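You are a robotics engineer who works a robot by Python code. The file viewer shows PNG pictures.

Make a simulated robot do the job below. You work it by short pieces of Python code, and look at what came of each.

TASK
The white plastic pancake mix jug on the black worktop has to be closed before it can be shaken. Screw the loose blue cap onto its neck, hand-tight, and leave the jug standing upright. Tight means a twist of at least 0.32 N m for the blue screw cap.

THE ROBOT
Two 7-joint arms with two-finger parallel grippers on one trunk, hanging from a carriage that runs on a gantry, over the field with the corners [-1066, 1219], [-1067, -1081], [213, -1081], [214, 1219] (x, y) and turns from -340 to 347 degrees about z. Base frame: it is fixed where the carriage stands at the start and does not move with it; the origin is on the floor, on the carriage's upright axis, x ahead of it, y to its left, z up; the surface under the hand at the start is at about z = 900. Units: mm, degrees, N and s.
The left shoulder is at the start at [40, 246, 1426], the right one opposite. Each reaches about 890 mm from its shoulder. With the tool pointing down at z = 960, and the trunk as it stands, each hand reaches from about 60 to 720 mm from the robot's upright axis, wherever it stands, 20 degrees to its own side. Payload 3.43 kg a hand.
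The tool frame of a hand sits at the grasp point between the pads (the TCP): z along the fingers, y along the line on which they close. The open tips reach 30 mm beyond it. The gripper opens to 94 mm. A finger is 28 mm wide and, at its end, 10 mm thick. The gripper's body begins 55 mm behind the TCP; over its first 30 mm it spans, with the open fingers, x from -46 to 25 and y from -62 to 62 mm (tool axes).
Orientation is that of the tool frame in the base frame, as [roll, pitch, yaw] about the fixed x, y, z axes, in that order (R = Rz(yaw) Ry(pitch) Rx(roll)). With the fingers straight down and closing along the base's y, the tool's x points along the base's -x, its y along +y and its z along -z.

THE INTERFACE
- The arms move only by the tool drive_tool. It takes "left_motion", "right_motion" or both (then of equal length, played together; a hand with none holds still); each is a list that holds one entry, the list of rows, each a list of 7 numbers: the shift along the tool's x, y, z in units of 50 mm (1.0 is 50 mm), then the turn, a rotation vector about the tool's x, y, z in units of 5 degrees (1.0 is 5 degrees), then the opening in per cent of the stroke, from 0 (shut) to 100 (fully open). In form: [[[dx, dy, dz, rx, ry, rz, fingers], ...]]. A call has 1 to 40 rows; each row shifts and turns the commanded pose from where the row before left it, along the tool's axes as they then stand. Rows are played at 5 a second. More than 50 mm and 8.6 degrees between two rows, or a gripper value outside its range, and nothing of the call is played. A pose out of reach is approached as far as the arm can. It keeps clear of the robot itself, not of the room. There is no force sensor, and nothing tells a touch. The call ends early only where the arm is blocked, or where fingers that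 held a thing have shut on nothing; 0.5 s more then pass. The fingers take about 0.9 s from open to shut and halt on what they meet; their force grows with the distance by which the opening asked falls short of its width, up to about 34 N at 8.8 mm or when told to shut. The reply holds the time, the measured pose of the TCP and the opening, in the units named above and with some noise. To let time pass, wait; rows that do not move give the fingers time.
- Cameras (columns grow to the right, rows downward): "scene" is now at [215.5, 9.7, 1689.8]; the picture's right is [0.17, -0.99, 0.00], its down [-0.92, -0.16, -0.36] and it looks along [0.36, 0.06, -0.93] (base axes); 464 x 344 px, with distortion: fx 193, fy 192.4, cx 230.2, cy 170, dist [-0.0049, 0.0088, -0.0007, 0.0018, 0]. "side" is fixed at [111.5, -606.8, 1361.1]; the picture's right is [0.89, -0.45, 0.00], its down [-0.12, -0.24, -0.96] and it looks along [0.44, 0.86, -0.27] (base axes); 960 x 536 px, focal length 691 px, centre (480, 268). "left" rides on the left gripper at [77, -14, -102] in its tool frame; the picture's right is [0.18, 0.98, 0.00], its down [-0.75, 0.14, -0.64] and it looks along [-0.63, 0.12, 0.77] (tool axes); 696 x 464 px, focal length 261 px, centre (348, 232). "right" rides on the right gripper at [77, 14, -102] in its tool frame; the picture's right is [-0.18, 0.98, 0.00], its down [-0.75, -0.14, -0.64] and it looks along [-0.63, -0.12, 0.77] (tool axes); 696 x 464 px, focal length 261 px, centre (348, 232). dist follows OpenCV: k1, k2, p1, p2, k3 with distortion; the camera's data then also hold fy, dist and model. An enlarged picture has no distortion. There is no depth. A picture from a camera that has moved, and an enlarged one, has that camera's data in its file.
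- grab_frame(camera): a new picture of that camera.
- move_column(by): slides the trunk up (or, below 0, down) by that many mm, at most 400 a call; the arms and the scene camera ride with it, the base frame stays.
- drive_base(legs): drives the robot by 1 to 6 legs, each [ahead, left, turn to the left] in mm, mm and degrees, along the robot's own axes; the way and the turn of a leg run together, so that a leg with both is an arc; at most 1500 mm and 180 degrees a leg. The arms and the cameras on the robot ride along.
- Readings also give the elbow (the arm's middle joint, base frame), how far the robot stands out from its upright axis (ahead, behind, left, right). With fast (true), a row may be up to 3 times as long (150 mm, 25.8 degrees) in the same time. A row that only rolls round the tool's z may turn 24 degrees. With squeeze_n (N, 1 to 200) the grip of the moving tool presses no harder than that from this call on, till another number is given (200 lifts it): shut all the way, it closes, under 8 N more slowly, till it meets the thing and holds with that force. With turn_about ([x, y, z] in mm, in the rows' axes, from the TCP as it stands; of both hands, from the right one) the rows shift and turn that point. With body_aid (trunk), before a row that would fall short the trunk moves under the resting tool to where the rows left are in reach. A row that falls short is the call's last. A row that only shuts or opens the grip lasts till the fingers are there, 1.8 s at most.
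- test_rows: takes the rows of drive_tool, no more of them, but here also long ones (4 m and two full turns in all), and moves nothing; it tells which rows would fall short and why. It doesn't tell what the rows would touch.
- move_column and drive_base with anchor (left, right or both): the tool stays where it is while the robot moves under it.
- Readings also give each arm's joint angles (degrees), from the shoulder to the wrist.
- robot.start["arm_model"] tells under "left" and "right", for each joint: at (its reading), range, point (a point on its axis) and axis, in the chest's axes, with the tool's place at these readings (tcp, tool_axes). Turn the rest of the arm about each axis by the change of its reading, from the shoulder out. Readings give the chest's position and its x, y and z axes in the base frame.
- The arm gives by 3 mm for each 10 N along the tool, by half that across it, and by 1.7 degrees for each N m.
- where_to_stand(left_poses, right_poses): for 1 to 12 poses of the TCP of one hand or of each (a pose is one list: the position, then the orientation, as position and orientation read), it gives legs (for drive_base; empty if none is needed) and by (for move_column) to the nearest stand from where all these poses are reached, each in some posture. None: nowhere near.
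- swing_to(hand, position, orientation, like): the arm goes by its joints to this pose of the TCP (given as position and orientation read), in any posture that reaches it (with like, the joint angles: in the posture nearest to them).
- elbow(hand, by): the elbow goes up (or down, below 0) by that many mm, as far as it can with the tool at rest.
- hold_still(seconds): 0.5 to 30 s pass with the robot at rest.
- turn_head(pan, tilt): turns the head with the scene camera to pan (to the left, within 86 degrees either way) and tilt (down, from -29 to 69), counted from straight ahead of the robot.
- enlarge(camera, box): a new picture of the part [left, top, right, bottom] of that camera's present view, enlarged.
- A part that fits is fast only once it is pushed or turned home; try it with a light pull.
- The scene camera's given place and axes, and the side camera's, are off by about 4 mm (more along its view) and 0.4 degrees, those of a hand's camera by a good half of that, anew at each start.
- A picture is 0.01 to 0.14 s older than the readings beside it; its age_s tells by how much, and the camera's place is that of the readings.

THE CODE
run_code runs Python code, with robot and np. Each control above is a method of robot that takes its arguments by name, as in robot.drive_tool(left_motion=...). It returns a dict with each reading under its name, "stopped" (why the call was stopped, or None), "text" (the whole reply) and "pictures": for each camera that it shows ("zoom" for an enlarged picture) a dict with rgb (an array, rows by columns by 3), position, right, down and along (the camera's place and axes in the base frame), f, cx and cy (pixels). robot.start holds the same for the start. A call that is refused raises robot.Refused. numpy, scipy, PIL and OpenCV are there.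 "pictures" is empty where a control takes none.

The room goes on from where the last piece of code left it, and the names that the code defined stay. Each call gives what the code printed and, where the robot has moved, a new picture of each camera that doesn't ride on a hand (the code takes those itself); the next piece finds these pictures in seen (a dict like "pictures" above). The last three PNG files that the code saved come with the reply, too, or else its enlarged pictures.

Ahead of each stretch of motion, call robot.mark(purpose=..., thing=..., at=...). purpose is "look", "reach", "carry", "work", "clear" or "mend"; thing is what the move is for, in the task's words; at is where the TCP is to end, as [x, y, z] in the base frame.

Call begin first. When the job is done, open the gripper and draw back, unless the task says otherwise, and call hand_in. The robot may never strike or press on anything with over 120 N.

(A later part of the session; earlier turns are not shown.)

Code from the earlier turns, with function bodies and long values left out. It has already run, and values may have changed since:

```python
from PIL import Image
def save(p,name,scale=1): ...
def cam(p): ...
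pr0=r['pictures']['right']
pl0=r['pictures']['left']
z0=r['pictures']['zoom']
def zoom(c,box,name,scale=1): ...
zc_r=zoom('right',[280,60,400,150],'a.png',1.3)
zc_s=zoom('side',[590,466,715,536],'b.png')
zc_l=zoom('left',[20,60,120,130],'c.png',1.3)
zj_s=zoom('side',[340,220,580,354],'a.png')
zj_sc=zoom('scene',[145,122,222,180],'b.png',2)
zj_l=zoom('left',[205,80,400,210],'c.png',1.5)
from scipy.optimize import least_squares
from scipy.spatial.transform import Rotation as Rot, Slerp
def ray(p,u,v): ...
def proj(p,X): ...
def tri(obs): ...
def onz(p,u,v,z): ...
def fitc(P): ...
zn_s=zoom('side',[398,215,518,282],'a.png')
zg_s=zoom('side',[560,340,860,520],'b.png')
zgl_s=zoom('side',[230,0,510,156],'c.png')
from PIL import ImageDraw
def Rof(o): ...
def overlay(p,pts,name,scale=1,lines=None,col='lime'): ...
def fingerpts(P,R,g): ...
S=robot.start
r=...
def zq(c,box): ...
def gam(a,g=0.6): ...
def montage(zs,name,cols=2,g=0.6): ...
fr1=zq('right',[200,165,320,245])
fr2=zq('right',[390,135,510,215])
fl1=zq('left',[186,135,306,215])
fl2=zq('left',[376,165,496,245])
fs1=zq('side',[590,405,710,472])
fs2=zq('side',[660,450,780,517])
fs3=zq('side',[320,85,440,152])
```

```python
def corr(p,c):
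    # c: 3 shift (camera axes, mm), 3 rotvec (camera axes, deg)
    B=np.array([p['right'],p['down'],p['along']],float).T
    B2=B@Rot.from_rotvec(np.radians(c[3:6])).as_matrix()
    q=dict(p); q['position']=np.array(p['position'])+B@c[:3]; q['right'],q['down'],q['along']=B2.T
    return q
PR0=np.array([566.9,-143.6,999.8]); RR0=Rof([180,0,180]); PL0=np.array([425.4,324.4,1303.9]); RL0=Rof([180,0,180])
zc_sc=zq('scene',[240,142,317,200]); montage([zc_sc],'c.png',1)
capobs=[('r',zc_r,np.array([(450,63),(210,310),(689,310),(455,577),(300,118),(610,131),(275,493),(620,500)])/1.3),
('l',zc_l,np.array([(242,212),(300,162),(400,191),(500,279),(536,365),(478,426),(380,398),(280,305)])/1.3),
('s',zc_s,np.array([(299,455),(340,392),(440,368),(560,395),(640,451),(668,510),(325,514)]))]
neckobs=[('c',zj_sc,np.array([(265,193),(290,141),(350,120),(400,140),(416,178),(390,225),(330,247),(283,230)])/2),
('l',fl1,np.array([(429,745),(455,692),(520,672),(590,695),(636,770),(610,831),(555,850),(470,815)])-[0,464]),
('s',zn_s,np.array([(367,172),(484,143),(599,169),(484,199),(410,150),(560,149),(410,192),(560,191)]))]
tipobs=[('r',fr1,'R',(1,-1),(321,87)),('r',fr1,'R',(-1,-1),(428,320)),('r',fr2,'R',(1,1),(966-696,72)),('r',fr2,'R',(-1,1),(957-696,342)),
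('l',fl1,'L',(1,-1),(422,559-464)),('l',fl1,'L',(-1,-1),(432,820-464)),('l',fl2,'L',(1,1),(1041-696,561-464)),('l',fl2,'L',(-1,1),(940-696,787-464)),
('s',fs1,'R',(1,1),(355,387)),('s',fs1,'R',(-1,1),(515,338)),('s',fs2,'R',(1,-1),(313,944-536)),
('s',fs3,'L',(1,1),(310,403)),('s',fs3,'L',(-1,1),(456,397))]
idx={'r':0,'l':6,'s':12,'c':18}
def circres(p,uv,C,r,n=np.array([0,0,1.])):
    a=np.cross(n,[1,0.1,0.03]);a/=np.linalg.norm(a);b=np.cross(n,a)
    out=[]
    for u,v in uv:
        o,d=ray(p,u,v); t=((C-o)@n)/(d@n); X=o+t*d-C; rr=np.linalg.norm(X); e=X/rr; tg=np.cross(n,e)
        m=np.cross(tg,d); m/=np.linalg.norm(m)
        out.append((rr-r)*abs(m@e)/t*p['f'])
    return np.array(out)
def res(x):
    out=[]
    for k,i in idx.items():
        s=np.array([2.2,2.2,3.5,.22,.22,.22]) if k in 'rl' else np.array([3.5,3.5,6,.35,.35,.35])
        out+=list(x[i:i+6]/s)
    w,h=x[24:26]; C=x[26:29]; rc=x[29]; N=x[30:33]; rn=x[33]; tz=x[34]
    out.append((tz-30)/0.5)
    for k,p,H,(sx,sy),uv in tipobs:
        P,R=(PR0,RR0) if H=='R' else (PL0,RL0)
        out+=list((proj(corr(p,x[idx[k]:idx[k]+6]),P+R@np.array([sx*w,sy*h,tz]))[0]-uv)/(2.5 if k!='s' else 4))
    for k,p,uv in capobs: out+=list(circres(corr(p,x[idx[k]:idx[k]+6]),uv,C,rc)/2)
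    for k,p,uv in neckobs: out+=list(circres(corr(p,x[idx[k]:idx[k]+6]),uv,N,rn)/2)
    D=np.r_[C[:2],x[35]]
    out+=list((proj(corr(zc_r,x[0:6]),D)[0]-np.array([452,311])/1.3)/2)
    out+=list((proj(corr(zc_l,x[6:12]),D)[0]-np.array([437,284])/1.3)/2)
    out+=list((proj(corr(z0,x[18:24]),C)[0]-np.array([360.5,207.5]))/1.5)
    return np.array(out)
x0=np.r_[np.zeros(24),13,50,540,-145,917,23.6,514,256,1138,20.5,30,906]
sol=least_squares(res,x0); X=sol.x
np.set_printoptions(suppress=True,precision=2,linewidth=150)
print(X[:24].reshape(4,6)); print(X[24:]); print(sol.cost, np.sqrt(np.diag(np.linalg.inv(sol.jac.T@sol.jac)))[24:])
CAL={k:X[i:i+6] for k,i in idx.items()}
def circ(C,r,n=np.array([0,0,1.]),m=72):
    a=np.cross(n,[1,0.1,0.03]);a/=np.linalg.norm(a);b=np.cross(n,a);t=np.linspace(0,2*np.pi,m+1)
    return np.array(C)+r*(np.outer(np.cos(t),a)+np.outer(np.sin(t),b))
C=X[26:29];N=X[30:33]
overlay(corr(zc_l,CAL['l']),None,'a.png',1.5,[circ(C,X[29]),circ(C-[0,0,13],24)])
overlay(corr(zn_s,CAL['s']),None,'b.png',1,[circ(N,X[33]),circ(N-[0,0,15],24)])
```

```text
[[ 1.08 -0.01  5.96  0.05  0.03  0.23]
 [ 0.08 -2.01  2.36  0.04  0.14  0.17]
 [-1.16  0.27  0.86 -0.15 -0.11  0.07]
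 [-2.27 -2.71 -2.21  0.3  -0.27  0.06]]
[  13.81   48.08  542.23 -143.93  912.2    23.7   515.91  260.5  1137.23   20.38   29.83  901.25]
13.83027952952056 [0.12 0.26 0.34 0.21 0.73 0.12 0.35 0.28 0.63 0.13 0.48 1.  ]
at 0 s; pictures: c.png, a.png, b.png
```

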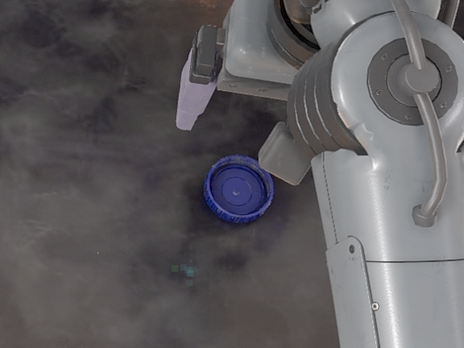

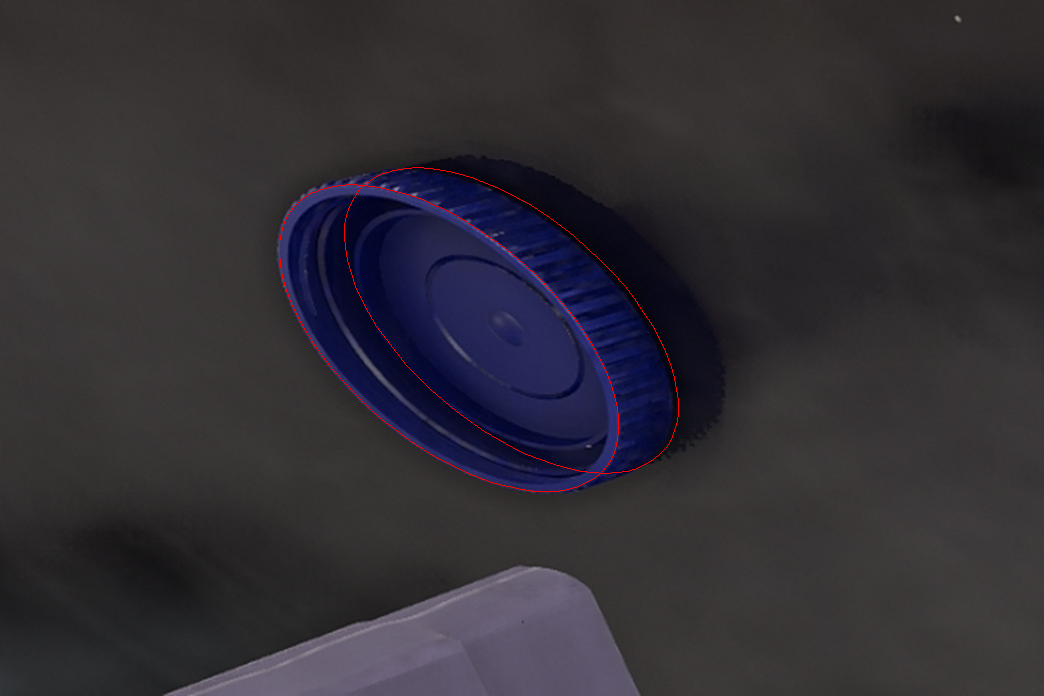

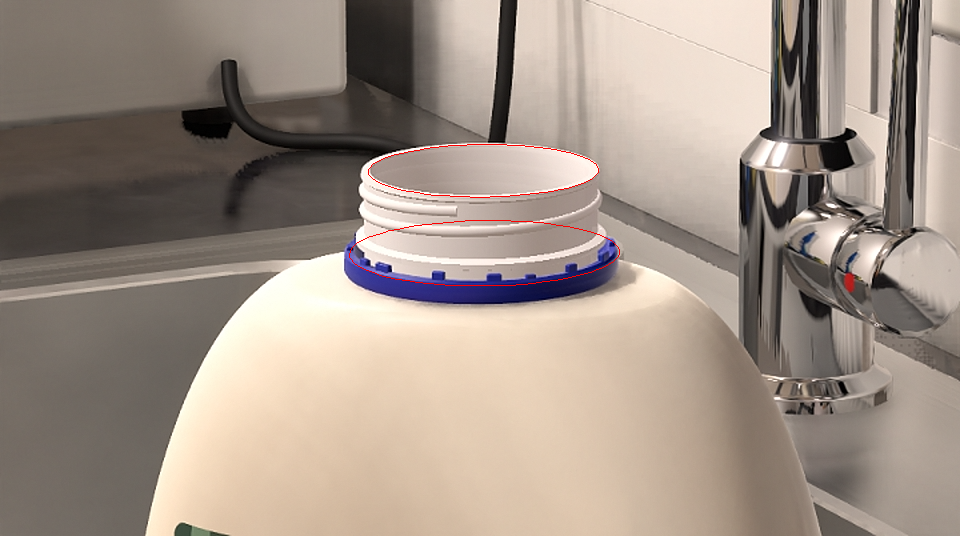

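```python
js=corr(zj_s,CAL['s']); jc=corr(zj_sc,CAL['c']); jl=corr(zj_l,CAL['l'])
A,e=tri([(js,319,241),(jc,297/2,442/2),(jl,525/1.5,239/1.5)]);print(A,e)
B,e=tri([(js,469,262),(jc,489/2,361/2),(jl,310/1.5,349/1.5)]);print(B,e)
zt=(A[2]+B[2])/2
st=[onz(jl,u/1.5,v/1.5,zt) for u,v in [(525,239),(490,245),(450,256),(400,281),(350,317),(310,349)]]
print(np.array(st))
bk=onz(jl,669/1.5,408/1.5,zt-8.5); print('back',bk)
bot=[onz(jc,u/2,v/2,905) for u,v in [(420,642),(480,630),(560,595),(620,557),(660,515),(678,470)]]+[onz(jl,u/1.5,v/1.5,905) for u,v in [(600,56),(640,67),(675,105),(700,150),(540,72),(480,110)]]
print(np.array(bot))
import matplotlib; matplotlib.use('Agg')
```

```text
[ 461.8   276.67 1074.94] [0.28, 0.56, 0.43]
[ 497.44  227.67 1075.1 ] [0.83, 0.77, 0.96]
[[ 461.74  277.12 1075.02]
 [ 464.54  269.36 1075.02]
 [ 468.7   260.49 1075.02]
 [ 476.56  249.33 1075.02]
 [ 487.23  237.91 1075.02]
 [ 496.82  228.48 1075.02]]
back [ 499.49  315.19 1066.52]
[[459.38 281.41 905.  ]
 [467.63 261.05 905.  ]
 [485.94 235.62 905.  ]
 [504.35 217.45 905.  ]
 [523.31 206.76 905.  ]
 [542.34 204.31 905.  ]
 [458.13 278.88 905.  ]
 [458.92 291.86 905.  ]
 [467.92 304.52 905.  ]
 [479.96 314.67 905.  ]
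 [466.29 260.41 905.  ]
 [481.14 242.06 905.  ]]
Traceback (most recent call last):
  File "code9", line 11, in <module>
    import matplotlib; matplotlib.use('Agg')
    ^^^^^^^^^^^^^^^^^
ModuleNotFoundError: No module named 'matplotlib'
at 0 s; pictures: none, as the robot has not moved
```

```python
def sect(q,z,m=360):
    off,th,a,b,n=q[:5]; u=np.array([np.cos(th),np.sin(th)]); v=np.array([-u[1],u[0]])
    t=np.linspace(0,2*np.pi,m+1); c,s=np.cos(t),np.sin(t)
    r=(np.abs(c/a)**n+np.abs(s/b)**n)**(-1/n)
    P=N[:2]+off*u+np.outer(r*c,u)+np.outer(r*s,v)
    return np.c_[P,np.full(len(P),z)]
sil=[(js,300,330),(js,302,480),(js,651,330),(jc,262/2,462/2),(jc,340/2,572/2),(jc,640/2,335/2),(jc,668/2,415/2),(jl,703/1.5,220/1.5),(jl,694/1.5,300/1.5)]
def rs(q):
    P=sect(q,0)[:,:2]; out=[]
    for p,u,v in sil:
        o,d=ray(p,u,v); n=np.array([-d[1],d[0]]);n/=np.linalg.norm(n)
        if (N[:2]-o[:2])@n>0:n=-n
        out.append(((P-o[:2])@n).max())
    off,th,a,b,n=q[:5]; u=np.array([np.cos(th),np.sin(th)]); v=np.array([-u[1],u[0]])
    for s in st+[bk]:
        d=s[:2]-N[:2]-off*u; k=(abs(d@u/a)**n+abs(d@v/b)**n)**(1/n); out.append(np.linalg.norm(d)*(1-q[5]/k))
    out.append((q[5]-0.98)*20)
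    return out
s2=least_squares(rs,[0,np.radians(-48),62,40,3,0.98]); JQ=s2.x; print(JQ,np.degrees(JQ[1]),s2.fun)
L=[sect(JQ,z) for z in (905,950,1000,1050)]
overlay(js,None,'a.png',1,L);overlay(jc,None,'b.png',2,L);overlay(jl,None,'c.png',1.5,L)
```

```text
[ 0.16 -0.79 63.85 38.4   3.    0.94] -45.54942122042665 [-0.58 -1.44  0.86  1.31 -0.06 -0.31 -0.5   0.1   0.39  0.02 -0.73 -0.19  0.33  0.25  0.04  0.12 -0.83]
at 0 s; pictures: a.png, b.png, c.png
```

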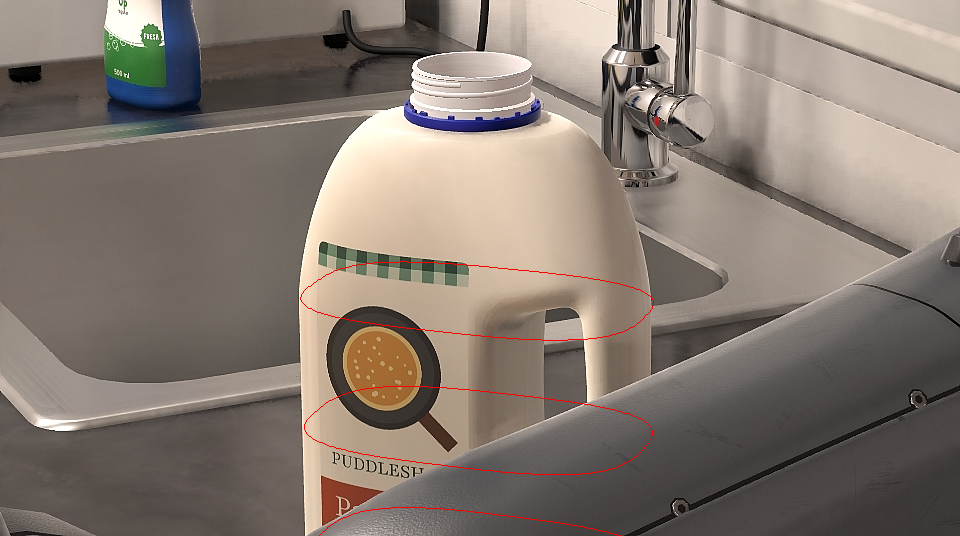

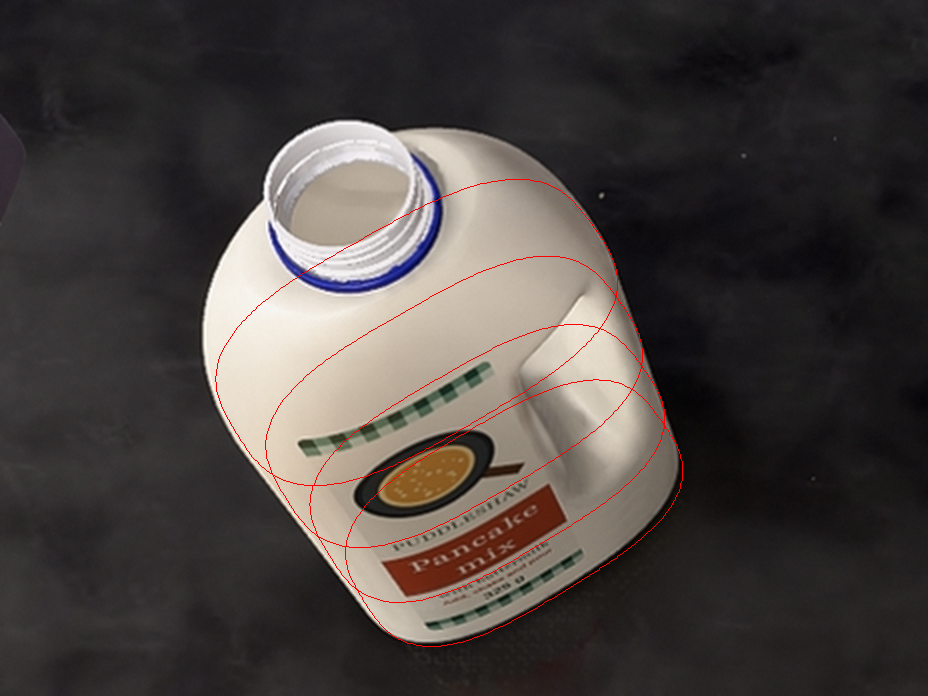

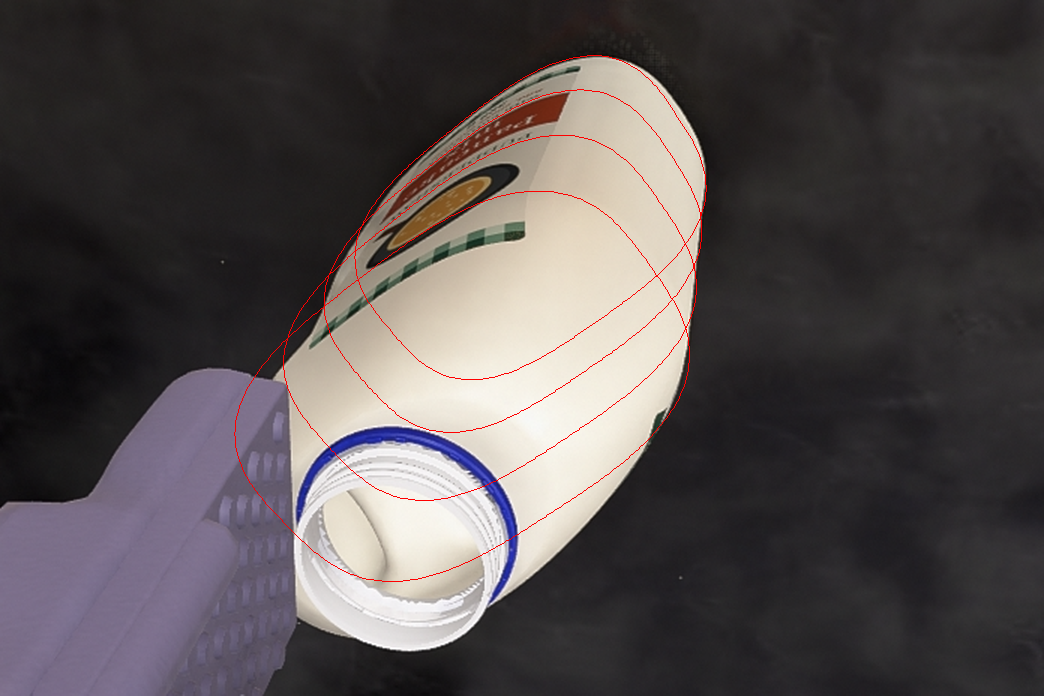

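```python
AM=robot.start['arm_model']; CH=np.array([0,0,1426.])
def fk(h,q,ch=None):
    ch=CH if ch is None else ch
    m=AM[h]; R=np.eye(3); t=np.zeros(3); pts=[]
    for i in range(7):
        p=np.array(m['point'][i]); a=np.array(m['axis'][i]); a/=np.linalg.norm(a)
        pts.append(R@p+t+ch)
        Ri=Rot.from_rotvec(a*np.radians(q[i]-m['at'][i])).as_matrix()
        t=t+R@(p-Ri@p); R=R@Ri
    return R@np.array(m['tcp'])+t+ch, R@np.array(m['tool_axes']).T, np.array(pts)
def ik(h,P,R,q0,w=0.02,ch=None):
    rg=np.array(AM[h]['range']); q0=np.clip(q0,rg[:,0]+1.01,rg[:,1]-1.01)
    def f(q):
        p,r,_=fk(h,q,ch); mg=np.minimum(q-rg[:,0],rg[:,1]-q)
        return np.r_[p-P,np.degrees(Rot.from_matrix(r@R.T).as_rotvec())*5,w*(q-q0),0.15*np.maximum(0,15-mg)]
    s=least_squares(f,q0,bounds=(rg[:,0]+1,rg[:,1]-1)); return s.x,np.linalg.norm(s.fun[:6])
def Rside(yaw,up):  # fingers toward yaw, pitched up; camera on top
    y,u=np.radians([yaw,up]); z=np.array([np.cos(y)*np.cos(u),np.sin(y)*np.cos(u),np.sin(u)])
    x=np.array([-np.cos(y)*np.sin(u),-np.sin(y)*np.sin(u),np.cos(u)]); return np.array([x,np.cross(z,x),z]).T
def Ropp(Rr):
    z=-Rr[:,2]; x=-Rr[:,1]; return np.array([x,np.cross(z,x),z]).T
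qR0=np.array(AM['right']['at']); qL0=np.array(AM['left']['at'])
uj=np.array([np.cos(JQ[1]),np.sin(JQ[1]),0])
for up in (0,-15,-30):
  for z in (1010,):
    Pj=np.r_[N[:2],z]+uj*18
    q,e=ik('right',Pj,Rside(134.5,up),qR0); print('jug',up,z,q,round(e,1),fk('right',q)[2][3])
q,e=ik('left',N+[0,0,30],RL0,qL0); print('left over jug',q,e,fk('left',q)[2][3])
for Hc in ([480,40,1200],[520,60,1220],[430,60,1180]):
  for yaw in (90,110,130):
    for up in (0,20,40):
        Rr=Rside(yaw,up); Rl=Ropp(Rr); Hc=np.array(Hc,float)
        q,e=ik('right',Hc-Rr[:,2]*26,Rr,qR0); q2,e2=ik('left',Hc-Rl[:,2]*26,Rl,qL0)
        print(Hc,yaw,up,q.round(0),round(e,1),q2.round(0),round(e2,1))
```

```text
jug 0 1010 [ 53.76 -22.    68.34   3.   -13.88 -95.83  69.68] 120.9 [ 308.86 -146.26 1243.12]
jug -15 1010 [  16.26  -22.    -31.23   80.34   74.74 -114.     18.51] 293.3 [ 151.87 -104.25 1137.8 ]
jug -30 1010 [  20.29  -22.    -32.65   76.59   72.42 -114.     19.6 ] 241.4 [ 171.41 -103.64 1146.48]
left over jug [-59.87 145.3   45.03  99.2  -59.99  19.99 150.07] 0.0895350775261052 [ 302.94  420.88 1553.01]
[ 480.   40. 1200.] 90 0 [  69.  -12.   67.    3.   83. -114.  -14.] 115.0 [-65. 144.  15. 113.  53.  23. 171.] 70.5
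[ 480.   40. 1200.] 90 20 [  63.  -13.   84.    3.   83. -114.  -22.] 90.7 [-65. 139.  30. 110.  24.  28. 171.] 18.4
[ 480.   40. 1200.] 90 40 [  58.  -14.  102.    3.   62. -114.   -7.] 83.4 [-65. 138.  47. 110. -11.  26. 170.] 0.1
[ 480.   40. 1200.] 110 0 [  71.  -15.   60.    3.   75. -114.   -3.] 85.3 [-65. 146.  11. 120.  60.   3. 171.] 47.5
[ 480.   40. 1200.] 110 20 [  65.  -14.   82.    3.   50. -114.   17.] 81.7 [-65. 135.  28. 122.  26.   2. 171.] 14.1
[ 480.   40. 1200.] 110 40 [  55.  -15.  114.    3.    0. -114.   64.] 78.2 [-65. 129.  45. 123.  -8.   3. 171.] 45.7
[ 480.   40. 1200.] 130 0 [  68.  -14.   75.    3.    0. -114.   67.] 78.1 [-65. 146.  12. 128.  61. -19. 168.] 56.1
[ 480.   40. 1200.] 130 20 [  62.  -15.   91.    3.    0. -114.   70.] 85.7 [-65. 142.  22. 132.  40. -28. 171.] 16.6
[ 480.   40. 1200.] 130 40 [  58.  -17.  110.    3.    0. -114.   76.] 99.8 [-65. 130.  33. 135.  12. -26. 171.] 81.8
[ 520.   60. 1220.] 90 0 [ 74. -12.  83.   3.  83. -98.  -9.] 89.7 [-65. 137.  22. 109.  44.  29. 171.] 81.2
[ 520.   60. 1220.] 90 20 [  67.  -13.   85.    3.   83. -114.  -18.] 61.5 [-65. 136.  35. 105.  18.  34. 171.] 28.5
[ 520.   60. 1220.] 90 40 [  62.  -15.  102.    3.   69. -114.  -11.] 50.4 [-65. 138.  50. 103. -13.  33. 169.] 0.1
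[ 520.   60. 1220.] 110 0 [  75.  -16.   62.    3.   75. -114.    1.] 51.2 [-65. 142.  14. 116.  57.   5. 171.] 50.0
[ 520.   60. 1220.] 110 20 [  68.  -14.   82.    3.   53. -114.   17.] 48.2 [-65. 130.  34. 117.  19.   9. 171.] 25.9
[ 520.   60. 1220.] 110 40 [  60.  -15.  110.    3.   17. -114.   50.] 44.9 [-65. 129.  51. 116. -14.  11. 171.] 44.9
[ 520.   60. 1220.] 130 0 [  71.  -15.   77.    3.    0. -114.   70.] 44.8 [-65. 146.  13. 123.  62. -18. 171.] 36.8
[ 520.   60. 1220.] 130 20 [  66.  -15.   94.    3.    0. -114.   73.] 57.0 [-65. 133.  28. 128.  30. -20. 171.] 31.0
[ 520.   60. 1220.] 130 40 [  61.  -17.  112.    3.    0. -114.   79.] 72.8 [-65. 124.  40. 129.   2. -17. 171.] 90.4
[ 430.   60. 1180.] 90 0 [  64.  -15.   68.    3.   83. -114.  -19.] 139.9 [-65. 146.   7. 115.  60.  25. 171.] 55.6
[ 430.   60. 1180.] 90 20 [  58.  -16.   84.    3.   83. -114.  -27.] 111.0 [-65. 138.  23. 115.  29.  27. 168.] 0.2
[ 430.   60. 1180.] 90 40 [  53.  -18.  100.    3.   64. -114.  -14.] 101.6 [-60. 135.  39. 120.  -6.  21. 168.] 0.1
[ 430.   60. 1180.] 110 0 [  67.  -19.   59.    3.   83. -114.  -14.] 105.0 [-65. 146.   4. 124.  65.   5. 167.] 49.3
[ 430.   60. 1180.] 110 20 [  61.  -17.   78.    3.   59. -114.    4.] 100.9 [-64. 133.  21. 127.  31.   1. 167.] 0.1
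[ 430.   60. 1180.] 110 40 [  52.  -18.  107.    3.   10. -114.   49.] 96.6 [-65. 125.  43. 131.  -8.  -2. 171.] 24.1
[ 430.   60. 1180.] 130 0 [  66.  -19.   62.    3.   29. -114.   36.] 97.6 [-65. 146.   4. 134.  69. -16. 160.] 67.0
[ 430.   60. 1180.] 130 20 [  58.  -18.   88.    3.    0. -114.   66.] 97.7 [-65. 146.  12. 137.  51. -28. 166.] 2.2
[ 430.   60. 1180.] 130 40 [  53.  -20.  105.    3.    0. -114.   70.] 109.2 [-65. 128.  29. 141.  12. -30. 171.] 54.1
at 0 s; pictures: none, as the robot has not moved
```

```python
import time
MD={h:dict(p=np.array(AM[h]['point']),a=np.array(AM[h]['axis'])/np.linalg.norm(AM[h]['axis'],axis=1)[:,None],at=np.array(AM[h]['at']),rg=np.array(AM[h]['range']),tcp=np.array(AM[h]['tcp']),T=Rot.from_matrix(np.array(AM[h]['tool_axes']).T).as_matrix()) for h in AM}
for h in MD:
    MD[h]['K']=np.array([[[0,-a[2],a[1]],[a[2],0,-a[0]],[-a[1],a[0],0]] for a in MD[h]['a']]); MD[h]['K2']=MD[h]['K']@MD[h]['K']
def fkb(h,Q):
    m=MD[h]; n=len(Q); R=np.tile(np.eye(3),(n,1,1)); t=np.zeros((n,3)); pts=np.zeros((n,7,3)); ax=np.zeros((n,7,3))
    th=np.radians(Q-m['at'])
    for i in range(7):
        pts[:,i]=R@m['p'][i]+t; ax[:,i]=R@m['a'][i]
        Ri=np.eye(3)+np.sin(th[:,i])[:,None,None]*m['K'][i]+(1-np.cos(th[:,i]))[:,None,None]*m['K2'][i]
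        R=R@Ri; t=pts[:,i]-R@m['p'][i]
    return R@m['tcp']+t,R@m['T'],pts,ax
def ikb(h,P,R,Q,it=60,mg=3,cen=0.05):
    m=MD[h]; lo=m['rg'][:,0]+mg; hi=m['rg'][:,1]-mg; Q=np.clip(Q.copy(),lo,hi)
    for k in range(it):
        p,r,pts,ax=fkb(h,Q)
        e=np.c_[P-p,200*Rot.from_matrix(R@r.transpose(0,2,1)).as_rotvec()]
        J=np.concatenate([np.cross(ax,p[:,None]-pts),200*ax],2).transpose(0,2,1)
        g=np.radians(np.maximum(0,lo+25-Q)-np.maximum(0,Q-hi+25))*(cen if k<it-8 else 0)
        dq=g+(J.transpose(0,2,1)@np.linalg.solve(J@J.transpose(0,2,1)+100*np.eye(6),(e-(J@g[...,None])[...,0])[...,None]))[...,0]
        dq=np.degrees(dq); dq*=np.minimum(1,20/(np.abs(dq).max(1)+1e-9))[:,None]
        Q=np.clip(Q+dq,lo,hi)
    p,r,pts,ax=fkb(h,Q); e=np.linalg.norm(np.c_[P-p,200*Rot.from_matrix(R@r.transpose(0,2,1)).as_rotvec()],axis=1)
    return Q,e,np.minimum(Q-m['rg'][:,0],m['rg'][:,1]-Q)[:,:6].min(1),pts
def Rz(a): return Rot.from_euler('z',a,degrees=True).as_matrix()
def tochest(b,P,R):
    Z=Rz(b[2]); return Z.T@(P-np.array([b[0],b[1],1426+b[3]])),Z.T@R
rng=np.random.default_rng(0)
def best(h,PRs,ns=12):
    rg=MD[h]['rg']; n=len(PRs)
    P=np.repeat(np.array([p for p,r in PRs]),ns,0); R=np.repeat(np.array([r for p,r in PRs]),ns,0)
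    Q=rg.mean(1)+(rng.random((n*ns,7))-.5)*(rg[:,1]-rg[:,0])*0.8
    Q,e,mg,pts=ikb(h,P,R,Q,cen=0.15); sc=np.where(e<2,mg,-e).reshape(n,ns); i=sc.argmax(1)
    return Q.reshape(n,ns,7)[np.arange(n),i],sc.max(1),pts.reshape(n,ns,7,3)[np.arange(n),i]
t0=time.time()
bs=[(x,y,hd,dz) for x in (0,100,180) for y in (-200,-100,0,100,200) for hd in (0,20,40,60) for dz in (0,-150)]
Pj=np.r_[N[:2],1010]+uj*18
QR,sR,pR=best('right',[tochest(b,Pj,Rside(134.5,-15)) for b in bs])
QL,sL,pL=best('left',[tochest(b,N+[0,0,30],RL0) for b in bs])
print(time.time()-t0)
for i,b in enumerate(bs):
    if sR[i]>3 and sL[i]>3: print(b,QR[i].round(0),round(sR[i]),QL[i].round(0),round(sL[i]))
```

```text
0.46236300468444824
(0, -200, 40, -150) [  73.   -0. -106.   10.    0.   79. -107.] 8 [  82.  -19.   -7.   27.   13. -110.  -32.] 4
(0, 0, 20, -150) [  80.   11. -114.   47.    6.   74. -107.] 33 [ 128.    3. -130.   73.  -66.   47.  136.] 17
(0, 100, 0, -150) [  73.  -17. -118.   10.    0.  100. -114.] 6 [ 133.   22. -127.   95.  -69.   37.  157.] 15
(0, 100, 20, 0) [  66.    9. -114.   28.  -20.   85. -144.] 26 [ 109.   -4. -121.   71.  -65.   27.  146.] 19
(0, 100, 20, -150) [  80.   26. -101.   61.  -37.   71. -144.] 44 [ 128.   -7. -126.   71.  -64.   48.  146.] 16
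(0, 200, 0, -150) [  82.    5. -120.   43.    1.   91. -117.] 24 [ 130.   10. -121.   88.  -68.   40.  165.] 16
(0, 200, 20, 0) [  69.   26. -116.   47.  -22.   82. -150.] 31 [ 107.  -17. -119.   62.  -67.   30.  151.] 6
(0, 200, 20, -150) [  83.   40. -106.   72.  -37.   74. -148.] 41 [ 128.  -19. -123.   62.  -65.   52.  152.] 4
(100, -200, 40, -150) [  77.   17. -102.   58.   -7.   49. -113.] 40 [ 124.   -2. -135.   59.  -69.   52.  106.] 12
(100, -100, 20, -150) [  81.    0. -122.   52.   21.   58.  -92.] 23 [ 135.   26. -131.   97.  -68.   37.  134.] 16
(100, -100, 40, 0) [  59.   24.  -92.   56.  -21.   52. -140.] 47 [ 109.    1. -121.   73.  -65.   26.  123.] 19
(100, 0, 0, -150) [  79.  -12. -120.   46.   12.   71. -101.] 11 [ 144.   45. -130.  120.  -74.   32.  157.] 10
(100, 0, 20, 0) [  64.    8. -104.   47.  -25.   62. -144.] 31 [ 114.   20. -121.  102.  -64.   17.  150.] 20
(100, 0, 20, -150) [  75.   21.  -96.   74.  -28.   52. -131.] 44 [ 135.   18. -125.  101.  -63.   38.  150.] 21
(100, 0, 40, -150) [  53.   49.  -67.   95.  -41.   39. -138.] 43 [ 132.   -8. -121.   80.  -60.   47.  139.] 15
(100, 100, 20, 0) [  64.   25. -103.   65.  -29.   59. -150.] 44 [ 113.    7. -117.  100.  -63.   18.  162.] 21
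(100, 100, 20, -150) [  63.   34.  -76.   85.  -53.   47. -149.] 31 [ 133.    8. -116.   99.  -64.   38.  161.] 20
(100, 100, 40, 0) [  50.   55.  -90.   86.  -23.   50. -149.] 57 [ 111.  -17. -114.   79.  -64.   25.  147.] 6
(100, 100, 40, -150) [  56.   67.  -77.  107.  -30.   45. -136.] 37 [ 132.  -16. -113.   79.  -61.   46.  148.] 7
(100, 200, 20, 0) [  68.   39. -113.   77.  -21.   62. -149.] 34 [ 108.   -5. -109.   92.  -68.   18.  167.] 16
(100, 200, 20, -150) [  63.   49.  -79.   94.  -53.   53. -152.] 31 [ 129.   -4. -108.   92.  -68.   39.  167.] 16
(180, -200, 20, -150) [  74.  -15. -100.   39.  -19.   54. -122.] 8 [-34. 139.  37. 106. -69.  35. 123.] 8
(180, -200, 40, 0) [  61.    7. -103.   46.   -4.   48. -124.] 30 [ 112.   18. -124.   85.  -64.   23.  116.] 20
(180, -200, 40, -150) [  75.   19.  -99.   73.   -9.   36. -114.] 42 [ 131.   14. -130.   84.  -66.   42.  115.] 17
(180, -200, 60, -150) [  86.   46. -121.   94.   14.   25. -103.] 26 [ 126.  -17. -133.   56.  -63.   57.  104.] 6
(180, -100, 20, 0) [  60.   -5. -100.   41.  -26.   54. -144.] 18 [ 119.   40. -127.  116.  -65.   12.  142.] 19
(180, -100, 20, -150) [  77.    7. -105.   72.  -10.   44. -116.] 30 [ 142.   37. -130.  115.  -69.   34.  140.] 15
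(180, -100, 40, 0) [  51.   26.  -82.   71.  -27.   37. -145.] 49 [ 114.   12. -122.   97.  -61.   20.  133.] 23
(180, -100, 40, -150) [  69.   37.  -92.   94.  -16.   30. -121.] 50 [ 134.   11. -124.   96.  -61.   41.  132.] 23
(180, -100, 60, 0) [  37.   53.  -75.   91.  -11.   31. -138.] 53 [ 109.  -14. -117.   72.  -65.   28.  118.] 9
(180, -100, 60, -150) [  24.   55.  -37.  110.  -37.   20. -133.] 34 [ 131.  -15. -121.   73.  -61.   49.  120.] 8
(180, 0, 0, 0) [  63.  -15. -118.   41.  -14.   66. -134.] 8 [ 121.   56. -124.  137.  -72.    5.  167.] 7
(180, 0, 0, -150) [  81.   -4. -112.   70.   -6.   55. -115.] 19 [-23. 130.  45. 137. -69.  35. 167.] 7
(180, 0, 20, 0) [  65.   15. -113.   70.   -6.   48. -131.] 34 [ 117.   28. -121.  120.  -63.   12.  159.] 21
(180, 0, 20, -150) [  68.   25.  -89.   90.  -31.   38. -131.] 48 [ 140.   27. -121.  120.  -64.   35.  158.] 20
(180, 0, 40, 0) [  41.   41.  -74.   87.  -32.   34. -151.] 52 [ 115.    3. -118.  102.  -59.   20.  148.] 25
(180, 0, 60, 0) [   9.   61.  -48.  102.  -22.   31. -149.] 42 [ 113.  -19. -113.   82.  -62.   25.  132.] 4
(180, 100, 40, 0) [  31.   55.  -68.   98.  -34.   36. -156.] 46 [ 111.   -7. -109.  101.  -65.   17.  158.] 16
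(180, 100, 40, -150) [  16.   55.  -29.  118.  -54.   28. -142.] 26 [ 133.   -4. -105.  101.  -63.   39.  158.] 19
(180, 200, 0, -150) [  76.   28.  -98.   94.  -39.   55. -143.] 45 [ 144.   19. -115.  127.  -54.   37. -162.] 17
(180, 200, 20, 0) [  53.   45.  -92.   90.  -39.   47. -161.] 45 [ 130.  -10. -125.  113.  -37.   22. -169.] 13
(180, 200, 20, -150) [  45.   52.  -60.  110.  -57.   40. -148.] 27 [ 151.   -3. -120.  113.  -33.   44. -167.] 19
(180, 200, 40, 0) [  12.   65.  -52.  104.  -40.   41. -165.] 40 [ 110.  -20. -103.   95.  -69.   17.  165.] 3
(180, 200, 40, -150) [ -13.   64.   -3.  125.  -56.   37. -149.] 19 [132. -15. -97.  94. -66.  39. 166.] 8
at 0 s; pictures: none, as the robot has not moved
```

```python
def bestq(h,PRs,q0,it=120):
    P=np.array([p for p,r in PRs]); R=np.array([r for p,r in PRs])
    Q,e,mg,pts=ikb(h,P,R,np.tile(q0,(len(P),1)).astype(float),it=it,cen=0.2)
    return Q,np.where(e<2,mg,-e),pts
RZ180=Rz(180)
qRh=np.array([70,10,-105,60,-10,55,50.]); qLh=np.array([-45,135,45,110,-65,25,60.])
bs=[(x,y,hd,dz) for x in (60,100,140,180) for y in (-100,-50,0,50) for hd in (0,10,20) for dz in (0,-60,-120)]
for up in (-15,-25):
    Rj=Rside(134.5,up)@RZ180
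    QR,sR,pR=bestq('right',[tochest(b,Pj,Rj) for b in bs],qRh)
    QR2,sR2,pR2=bestq('right',[tochest(b,Pj-Rj[:,2]*90,Rj) for b in bs],qRh)
    QL,sL,pL=bestq('left',[tochest(b,N+[0,0,20],Rz(-90)@RL0) for b in bs],qLh)
    sc=np.minimum(np.minimum(sR,sR2),sL)
    for i in np.argsort(-sc)[:40]:
        if sc[i]>7 and (bs[i][3]==0 or sc[i]>10): print(up,bs[i],QR[i].round(0),round(sR[i]),round(sR2[i]),QL[i].round(0),round(sL[i]))
sc0=corr(robot.start['pictures']['scene'],CAL['c']); sd0=corr(robot.start['pictures']['side'],CAL['s'])
print('edge',onz(sc0,230,211,900),onz(sc0,140,195,900))
print('milk',onz(sd0,779,437,900),onz(sd0,829,474,900),onz(sd0,870,470,900),onz(sc0,266,118,900),onz(sc0,285,124,900), tri([(sd0,797,299),(sc0,275,89)]))
print('kettle',onz(sc0,345,167,900),onz(sc0,325,150,900))
print('tap',tri([(sd0,426,186),(corr(pl0,CAL['l']),876/1.5,466/1.5)]))
```

```text
-15 (180, -100, 10, -120) [  73.   -9. -106.   54.  -14.   53.   58.] 14 23 [-29. 133.  35. 126. -65.  28.  56.] 14
-15 (140, 0, 0, -120) [  76.   -9. -111.   55.  -13.   64.   56.] 14 19 [-32. 134.  42. 131. -65.  27.  74.] 13
-15 (180, -50, 10, -60) [  69.   -4. -109.   58.  -15.   53.   51.] 19 28 [-43. 136.  43. 129. -62.  18.  66.] 11
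-15 (180, -50, 10, -120) [  74.    1. -105.   67.  -17.   50.   55.] 24 32 [-35. 136.  45. 129. -66.  27.  65.] 11
-15 (180, -50, 10, 0) [  63.  -10. -115.   44.   -9.   60.   51.] 13 22 [-52. 137.  41. 128. -58.   9.  66.] 10
-25 (140, 0, 0, -120) [  82.   -9. -112.   59.  -20.   57.   54.] 14 20 [-32. 134.  42. 131. -65.  27.  74.] 13
-25 (180, -100, 10, -120) [  79.  -10. -108.   58.  -21.   47.   58.] 13 22 [-29. 133.  35. 126. -65.  28.  56.] 14
-25 (180, -50, 10, -60) [  74.   -4. -110.   62.  -22.   45.   51.] 19 28 [-43. 136.  43. 129. -62.  18.  66.] 11
-25 (180, -50, 10, -120) [  79.   -0. -106.   70.  -23.   43.   56.] 23 31 [-35. 136.  45. 129. -66.  27.  65.] 11
-25 (180, -50, 10, 0) [  68.   -9. -115.   51.  -18.   50.   48.] 14 24 [-52. 137.  41. 128. -58.   9.  66.] 10
edge [347.53  39.74 900.  ] [348.19 424.7  900.  ]
milk [827.44 -58.79 900.  ] [ 808.91 -146.84  900.  ] [ 860.35 -163.47  900.  ] [826.72 -56.53 900.  ] [ 807.35 -151.31  900.  ] (array([ 825.09,  -60.71, 1091.41]), [0.05, 0.05])
kettle [ 625.61 -428.76  900.  ] [ 696.32 -342.05  900.  ]
tap (array([ 710.14,  854.85, 1109.12]), [3.39, 3.39])
at 0 s; pictures: none, as the robot has not moved
```

```python
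Ppick=np.array([542.2,-143.9,932.5])
qp,_,_=bestq('right',[tochest((0,0,0,0),Ppick,RR0)],qR0); print(qp)
b0=(0,0,0,0)
cs=[(x,y,z,yaw,up) for x in (320,360,400,440,480) for y in (-50,0,50,100,150) for z in (1140,1180,1220,1260) for yaw in (70,90,110) for up in (0,15,30,45,60)]
PRr=[];PRl=[]
for x,y,z,yaw,up in cs:
    Rr=Rside(yaw,up); Rl=Ropp(Rr)@Rz(30); H=np.array([x,y,z],float)
    PRr.append(tochest(b0,H-Rr[:,2]*26,Rr@RZ180)); PRl.append(tochest(b0,H-Rl[:,2]*26,Rl))
QR,sR,pR=bestq('right',PRr,np.array([40,10,-70,70,0,55,20.]))
QL,sL,pL=bestq('left',PRl,np.array([-45,130,35,115,0,25,135.]))
qRj=np.array([63,-10,-115,44,-9,60,51]); qLj=np.array([-52,137,41,128,-58,9,156])
trav=lambda a,b:np.linalg.norm((a-b)[...,:6],axis=-1)
cost=trav(QR,qp[0])+trav(QR,qRj)+trav(QL,qL0)+trav(QL,qLj)
ok=np.where(np.minimum(sR,sL)>15)[0]
for i in ok[np.argsort(cost[ok])][:30]: print(cs[i],round(cost[i]),QR[i].round(0),round(sR[i]),QL[i].round(0),round(sL[i]),pR[i,3].round(0)+[0,0,1426])
```

```text
[[ 20.53  -4.05 -11.57  74.33   3.54 -95.24   8.73]]
(400, 150, 1260, 90, 60) 318 [ 21.   3. -56.  79.   1.  68.  41.] 26 [-42. 125.  48. 127. -42.  30. 139.] 17 [ 177. -241. 1115.]
(440, 150, 1260, 90, 60) 319 [ 25.   1. -54.  71.   2.  71.  44.] 24 [-44. 130.  47. 119. -40.  32. 137.] 17 [ 200. -224. 1126.]
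(440, 150, 1260, 110, 60) 323 [ 33.  -2. -55.  61. -11.  83.  52.] 21 [-44. 125.  51. 127. -43.  19. 157.] 17 [ 237. -210. 1151.]
(400, 150, 1220, 90, 60) 323 [ 21.   2. -57.  71.   1.  75.  39.] 25 [-44. 127.  42. 128. -37.  25. 137.] 16 [ 176. -231. 1115.]
(400, 150, 1260, 70, 60) 323 [ 15.   3. -58.  84.  13.  61.  30.] 26 [-45. 131.  48. 120. -44.  41. 119.] 16 [ 145. -238. 1103.]
(360, 150, 1260, 70, 60) 325 [ 11.   5. -60.  90.  11.  59.  25.] 28 [-42. 126.  49. 128. -46.  38. 122.] 16 [ 122. -251. 1096.]
(360, 150, 1220, 70, 60) 326 [ 11.   4. -60.  82.  12.  66.  25.] 27 [-45. 128.  43. 128. -40.  33. 120.] 16 [ 119. -243. 1095.]
(440, 150, 1220, 90, 60) 327 [ 25.  -1. -54.  63.  -1.  78.  41.] 22 [-47. 132.  42. 120. -35.  28. 135.] 15 [ 200. -213. 1128.]
(480, 150, 1260, 110, 60) 330 [ 38.  -6. -53.  49. -12.  89.  53.] 17 [-47. 130.  51. 119. -42.  22. 154.] 17 [ 262. -186. 1176.]
(360, 150, 1180, 70, 60) 332 [ 11.   2. -60.  74.  12.  72.  25.] 25 [-48. 131.  38. 128. -35.  29. 118.] 16 [ 118. -231. 1095.]
(440, 150, 1220, 110, 60) 333 [ 34.  -4. -57.  51. -11.  90.  50.] 19 [-46. 127.  45. 127. -38.  14. 155.] 17 [ 241. -196. 1156.]
(400, 150, 1180, 90, 60) 335 [ 21.  -0. -58.  62.  -1.  82.  37.] 23 [-47. 130.  37. 127. -31.  20. 135.] 17 [ 179. -217. 1117.]
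(440, 150, 1260, 90, 45) 337 [ 28.  11. -56.  83.  -5.  55.  42.] 34 [-42. 124.  35. 120. -22.  36. 135.] 23 [ 211. -283. 1134.]
(400, 150, 1260, 90, 45) 337 [ 24.  13. -59.  90.  -4.  52.  40.] 36 [-37. 119.  33. 127. -25.  33. 135.] 17 [ 191. -298. 1125.]
(480, 150, 1260, 110, 45) 339 [ 43.   4. -59.  59. -15.  77.  52.] 27 [-43. 122.  38. 122. -23.  20. 151.] 22 [ 282. -240. 1187.]
(360, 150, 1260, 70, 45) 342 [ 13.  15. -62. 102.   9.  40.  24.] 38 [-40. 122.  37. 125. -31.  46. 119.] 19 [ 127. -307. 1103.]
(480, 150, 1260, 90, 45) 343 [ 32.   8. -55.  74.  -6.  59.  44.] 31 [-46. 129.  37. 112. -19.  39. 136.] 18 [ 234. -265. 1147.]
(400, 150, 1220, 90, 45) 344 [ 23.  12. -60.  84.  -3.  58.  38.] 35 [-41. 122.  28. 127. -20.  29. 132.] 17 [ 188. -291. 1123.]
(400, 150, 1260, 70, 45) 344 [ 16.  13. -59.  97.   8.  41.  28.] 36 [-44. 127.  38. 117. -27.  49. 119.] 20 [ 147. -295. 1107.]
(440, 150, 1220, 90, 45) 346 [ 27.   9. -58.  76.  -5.  61.  40.] 32 [-45. 126.  31. 119. -17.  33. 133.] 21 [ 210. -275. 1132.]
(360, 150, 1220, 70, 45) 346 [ 12.  14. -63.  96.   9.  46.  24.] 37 [-44. 125.  32. 125. -25.  42. 117.] 19 [ 121. -302. 1100.]
(480, 100, 1260, 110, 45) 348 [ 40.  10. -57.  65. -17.  78.  53.] 33 [-48. 128.  44. 123. -21.  15. 156.] 18 [ 272. -281. 1179.]
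(400, 100, 1260, 90, 45) 348 [ 22.  20. -56.  95.  -3.  54.  43.] 43 [-43. 126.  39. 128. -21.  27. 142.] 16 [ 177. -337. 1128.]
(440, 100, 1260, 90, 45) 348 [ 25.  17. -54.  88.  -5.  57.  45.] 40 [-46. 130.  40. 121. -18.  31. 142.] 17 [ 198. -321. 1134.]
(400, 150, 1220, 70, 45) 349 [ 15.  12. -60.  91.   8.  47.  27.] 35 [-47. 130.  34. 117. -22.  46. 117.] 17 [ 141. -288. 1104.]
(480, 150, 1220, 90, 45) 353 [ 32.   6. -57.  67.  -6.  65.  42.] 29 [-49. 131.  33. 111. -14.  37. 134.] 16 [ 233. -255. 1146.]
(360, 150, 1180, 70, 45) 353 [ 11.  13. -63.  89.   9.  52.  23.] 36 [-48. 128.  28. 123. -20.  39. 114.] 18 [ 117. -293. 1098.]
(400, 150, 1180, 90, 45) 355 [ 23.  11. -62.  76.  -3.  64.  36.] 34 [-46. 125.  24. 125. -14.  26. 130.] 19 [ 188. -281. 1121.]
(480, 150, 1220, 110, 45) 356 [ 43.   1. -63.  50. -13.  84.  50.] 24 [-46. 125.  32. 122. -16.  17. 148.] 20 [ 282. -224. 1188.]
(400, 100, 1220, 90, 45) 356 [ 21.  19. -58.  89.  -3.  60.  41.] 42 [-46. 128.  35. 128. -16.  24. 139.] 16 [ 174. -331. 1125.]
at 0 s; pictures: none, as the robot has not moved
```

```python
CMD={'right':[PR0.copy(),RR0.copy(),100.],'left':[PL0.copy(),RL0.copy(),100.]}
def ease(n,a=0.25):
    t=(np.arange(n)+0.5)/n; v=np.minimum(1,np.minimum(t,1-t)/a); v=np.sin(v*np.pi/2); return np.cumsum(v)/v.sum()
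def bez(cp,s):
    cp=[np.array(c,float) for c in cp]
    while len(cp)>1: cp=[(1-s)*a+s*b for a,b in zip(cp,cp[1:])]
    return cp[0]
def seg(st,P,R,g,n,via=(),rw=(0,1),gw=(0,1),a=0.25):
    P0,R0,g0=st; w=Rot.from_matrix(R0.T@R).as_rotvec(); out=[]
    for s in ease(n,a):
        sr=np.clip((s-rw[0])/(rw[1]-rw[0]),0,1); sg=np.clip((s-gw[0])/(gw[1]-gw[0]),0,1)
        out.append([bez([P0,*via,P],s),R0@Rot.from_rotvec(w*sr).as_matrix(),g0+(g-g0)*sg])
    return out
def rows(st,path):
    P,R,_=st; out=[]
    for P2,R2,g in path:
        out.append([*(R.T@(P2-P)/50),*(np.degrees(Rot.from_matrix(R.T@R2).as_rotvec())/5),float(np.clip(g,0,100))]); P,R=P2,R2
    return [[[round(float(v),5) for v in r] for r in out]]
LOG=[]
def show(r):
    global last; last=r; LOG.append(({k:v for k,v in r.items() if k!='pictures'},{h:[np.copy(v) for v in CMD[h]] for h in CMD}))
    print('t',r['t'],'stopped',r['stopped'],'chest',r.get('chest position'),r.get('robot x, y, heading'))
    for h in ('left','right'):
        if h+'_position' not in r: continue
        P=np.array(r[h+'_position']);R=Rof(r[h+'_orientation'])
        print(h,P,r[h+'_orientation'],'gap',r[h+'_finger_gap'],'dP',P-CMD[h][0],'dR',np.degrees(Rot.from_matrix(R@CMD[h][1].T).as_rotvec()),'\n   q',r[h+'_joint angles'],'elbow',r[h+'_elbow'])
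def go(left=None,right=None,test=False,**kw):
    a={}
    for h,p in (('left',left),('right',right)):
        if p: 
            a[h+'_motion']=rows(CMD[h],p); A=np.array(a[h+'_motion'][0])
            if test: print(h,len(A),'max step',np.linalg.norm(A[:,:3],axis=1).max()*50,np.linalg.norm(A[:,3:6],axis=1).max()*5)
    if test:
        r=robot.test_rows(**a); print(r['text']); return r
    r=robot.drive_tool(**a,**kw)
    for h,p in (('left',left),('right',right)):
        if p: CMD[h]=[np.array(p[-1][0]),np.array(p[-1][1]),p[-1][2]]
    show(r)
    if r['stopped']: print(r['text'])
    return r
Ppick=np.array([542.2,-143.9,932.8])
p=seg(CMD['right'],Ppick,RR0,68,7,via=[[545,-143.9,985]],a=0.4)
go(right=p,test=True)
robot.mark(purpose='reach',thing='blue cap',at=Ppick.tolist())
r=go(right=p); print(r['text']); print(r['pictures'].keys())
pr1=robot.grab_frame(camera='right')['pictures']['right']
z1=zq('right',[240,130,450,270])
overlay(corr(z1,CAL['r']),fingerpts(np.array(r['right_position']),Rof(r['right_orientation']),r['right_finger_gap']+2.2),'a.png',1.5,[circ(C,23.7)])
```

```text
right 7 max step 16.425055867484893 0.0
every row is in reach
t 2.1 stopped None chest [0.2, -1.1, 1426.3] [-2.7, 0.2, 0.2]
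left [ 424.   324.4 1303.7] [180.0, 0.0, 179.9] gap 93.8 dP [-1.4  0.  -0.2] dR [-0.  -0.  -0.1] 
   q [-26.7, 135.2, 31.6, 117.6, -66.1, 32.5, 147.7] elbow [180.1, 474.5, 1637.6]
right [ 540.9 -143.7  932.9] [179.9, -0.1, -180.0] gap 63.2 dP [-1.3  0.2  0.1] dR [ 0.1  0.1 -0. ] 
   q [20.4, -4.0, -11.3, 74.6, 2.3, -95.4, 9.7] elbow [187.5, -218.4, 1123.7]
t: 2.1
left_position: [424.0, 324.4, 1303.7]
left_orientation: [180.0, 0.0, 179.9]
left_finger_gap: 93.8
left_joint angles: [-26.7, 135.2, 31.6, 117.6, -66.1, 32.5, 147.7]
left_elbow: [180.1, 474.5, 1637.6]
right_position: [540.9, -143.7, 932.9]
right_orientation: [179.9, -0.1, -180.0]
right_finger_gap: 63.2
right_joint angles: [20.4, -4.0, -11.3, 74.6, 2.3, -95.4, 9.7]
right_elbow: [187.5, -218.4, 1123.7]
right joints allow a turn about the tool's z of: [240.0, -260.0]
trunk travel left (down, up): [-579.0, 202.0]
robot x, y, heading: [-2.7, 0.2, 0.2]
stands out: [588.0, 94.0, 557.0, 307.0]
chest position: [0.2, -1.1, 1426.3]
chest axes: [[1.0, 0.0, 0.0], [0.0, 1.0, 0.0], [0.0, 0.0, 1.0]]
head pan, tilt: [9.9, 68.8]
dict_keys([])
at 2 s; pictures: scene, side, a.png
```

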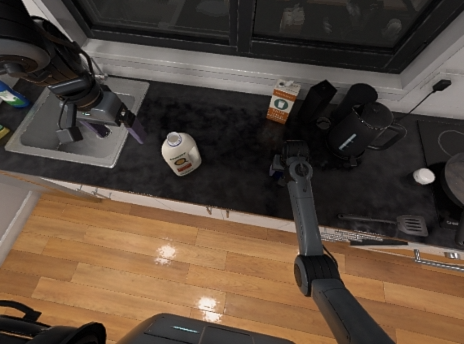

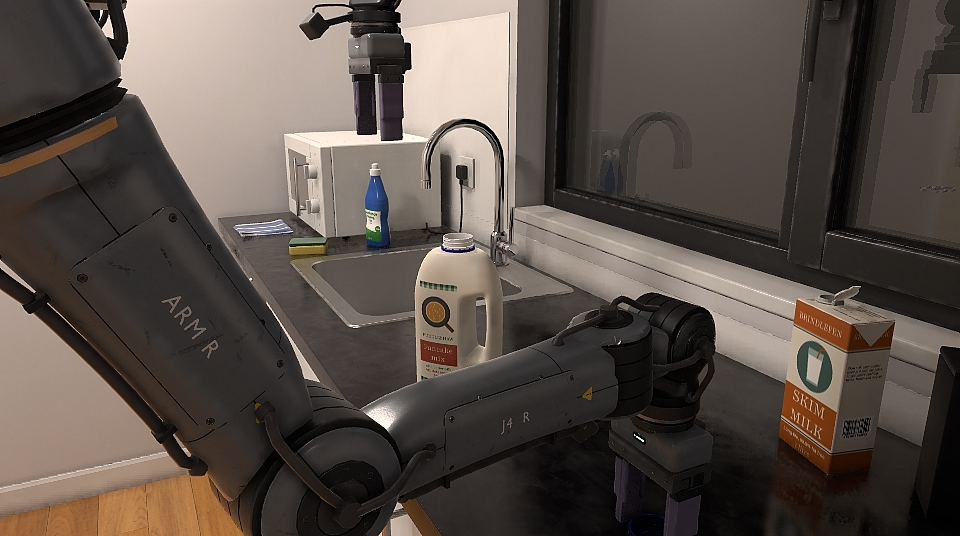

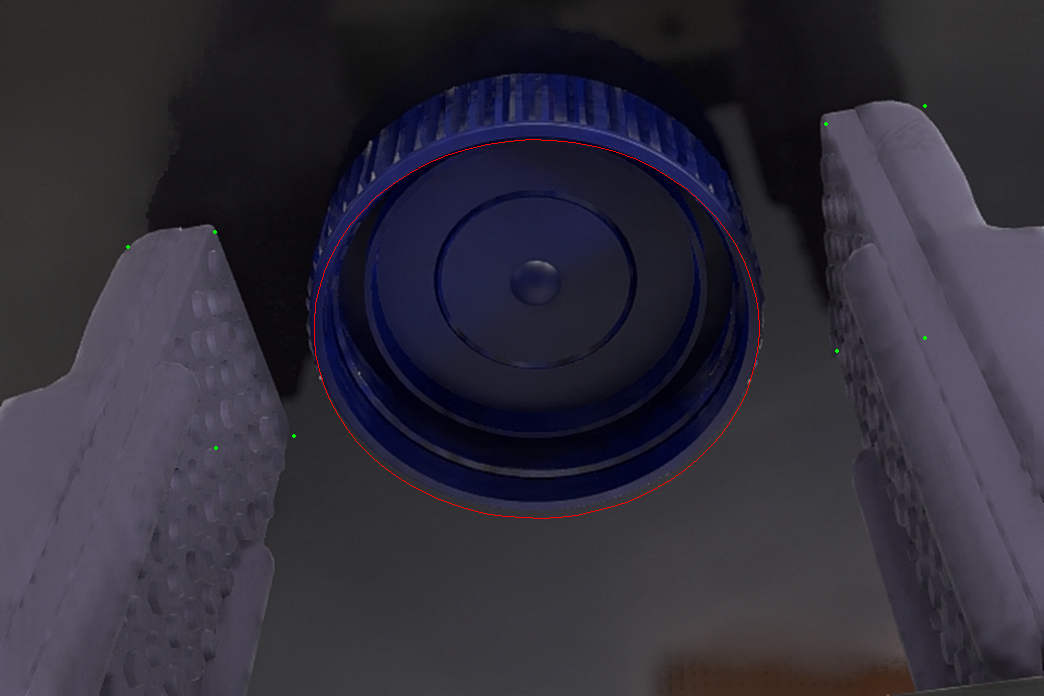

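```python
def totool(p,P,R):
    return dict(position=R.T@(np.array(p['position'])-P),right=R.T@p['right'],down=R.T@p['down'],along=R.T@p['along'])
TC={'right':totool(corr(pr0,CAL['r']),PR0,RR0),'left':totool(corr(pl0,CAL['l']),PL0,RL0)}
print(TC)
def tcam(h,p,P=np.zeros(3),R=np.eye(3)):
    q=dict(p); t=TC[h]; q['position']=P+R@t['position']
    for k in('right','down','along'): q[k]=R@t[k]
    return q
zt1=tcam('right',z1)
uv=np.array([(535,123),(311,315),(760,315),(535,510),(400,166),(670,165),(400,465),(670,468)])/1.5
s=least_squares(lambda c:circres(zt1,uv,c,23.7),[0,0,20]); print(s.x,s.fun)
overlay(zt1,fingerpts(np.zeros(3),np.eye(3),66),'a.png',1.5,[circ(s.x,23.7),circ(s.x+[0,0,12],24)])
zs=zq('side',[600,468,720,535]); overlay(corr(zs,CAL['s']),fingerpts(*CMD['right'][:2],66),'b.png',1,[circ(C,23.7)])
zj2=zq('side',[330,225,610,382]); overlay(corr(zj2,CAL['s']),None,'c.png',1,[sect(JQ,z) for z in (950,1000,1050)])
```

```text
{'right': {'position': array([ 72.54,  13.95, -97.02]), 'right': array([-0.19,  0.98, -0.  ]), 'down': array([-0.75, -0.15, -0.64]), 'along': array([-0.63, -0.12,  0.77])}, 'left': {'position': array([ 75.24, -13.53, -99.7 ]), 'right': array([ 0.18,  0.98, -0.  ]), 'down': array([-0.75,  0.14, -0.64]), 'along': array([-0.63,  0.12,  0.77])}}
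[-1.16  0.15 20.75] [ 1.18  0.9   0.41  1.68 -0.79 -1.01 -1.77 -0.59]
at 2 s; pictures: a.png, b.png, c.png
```

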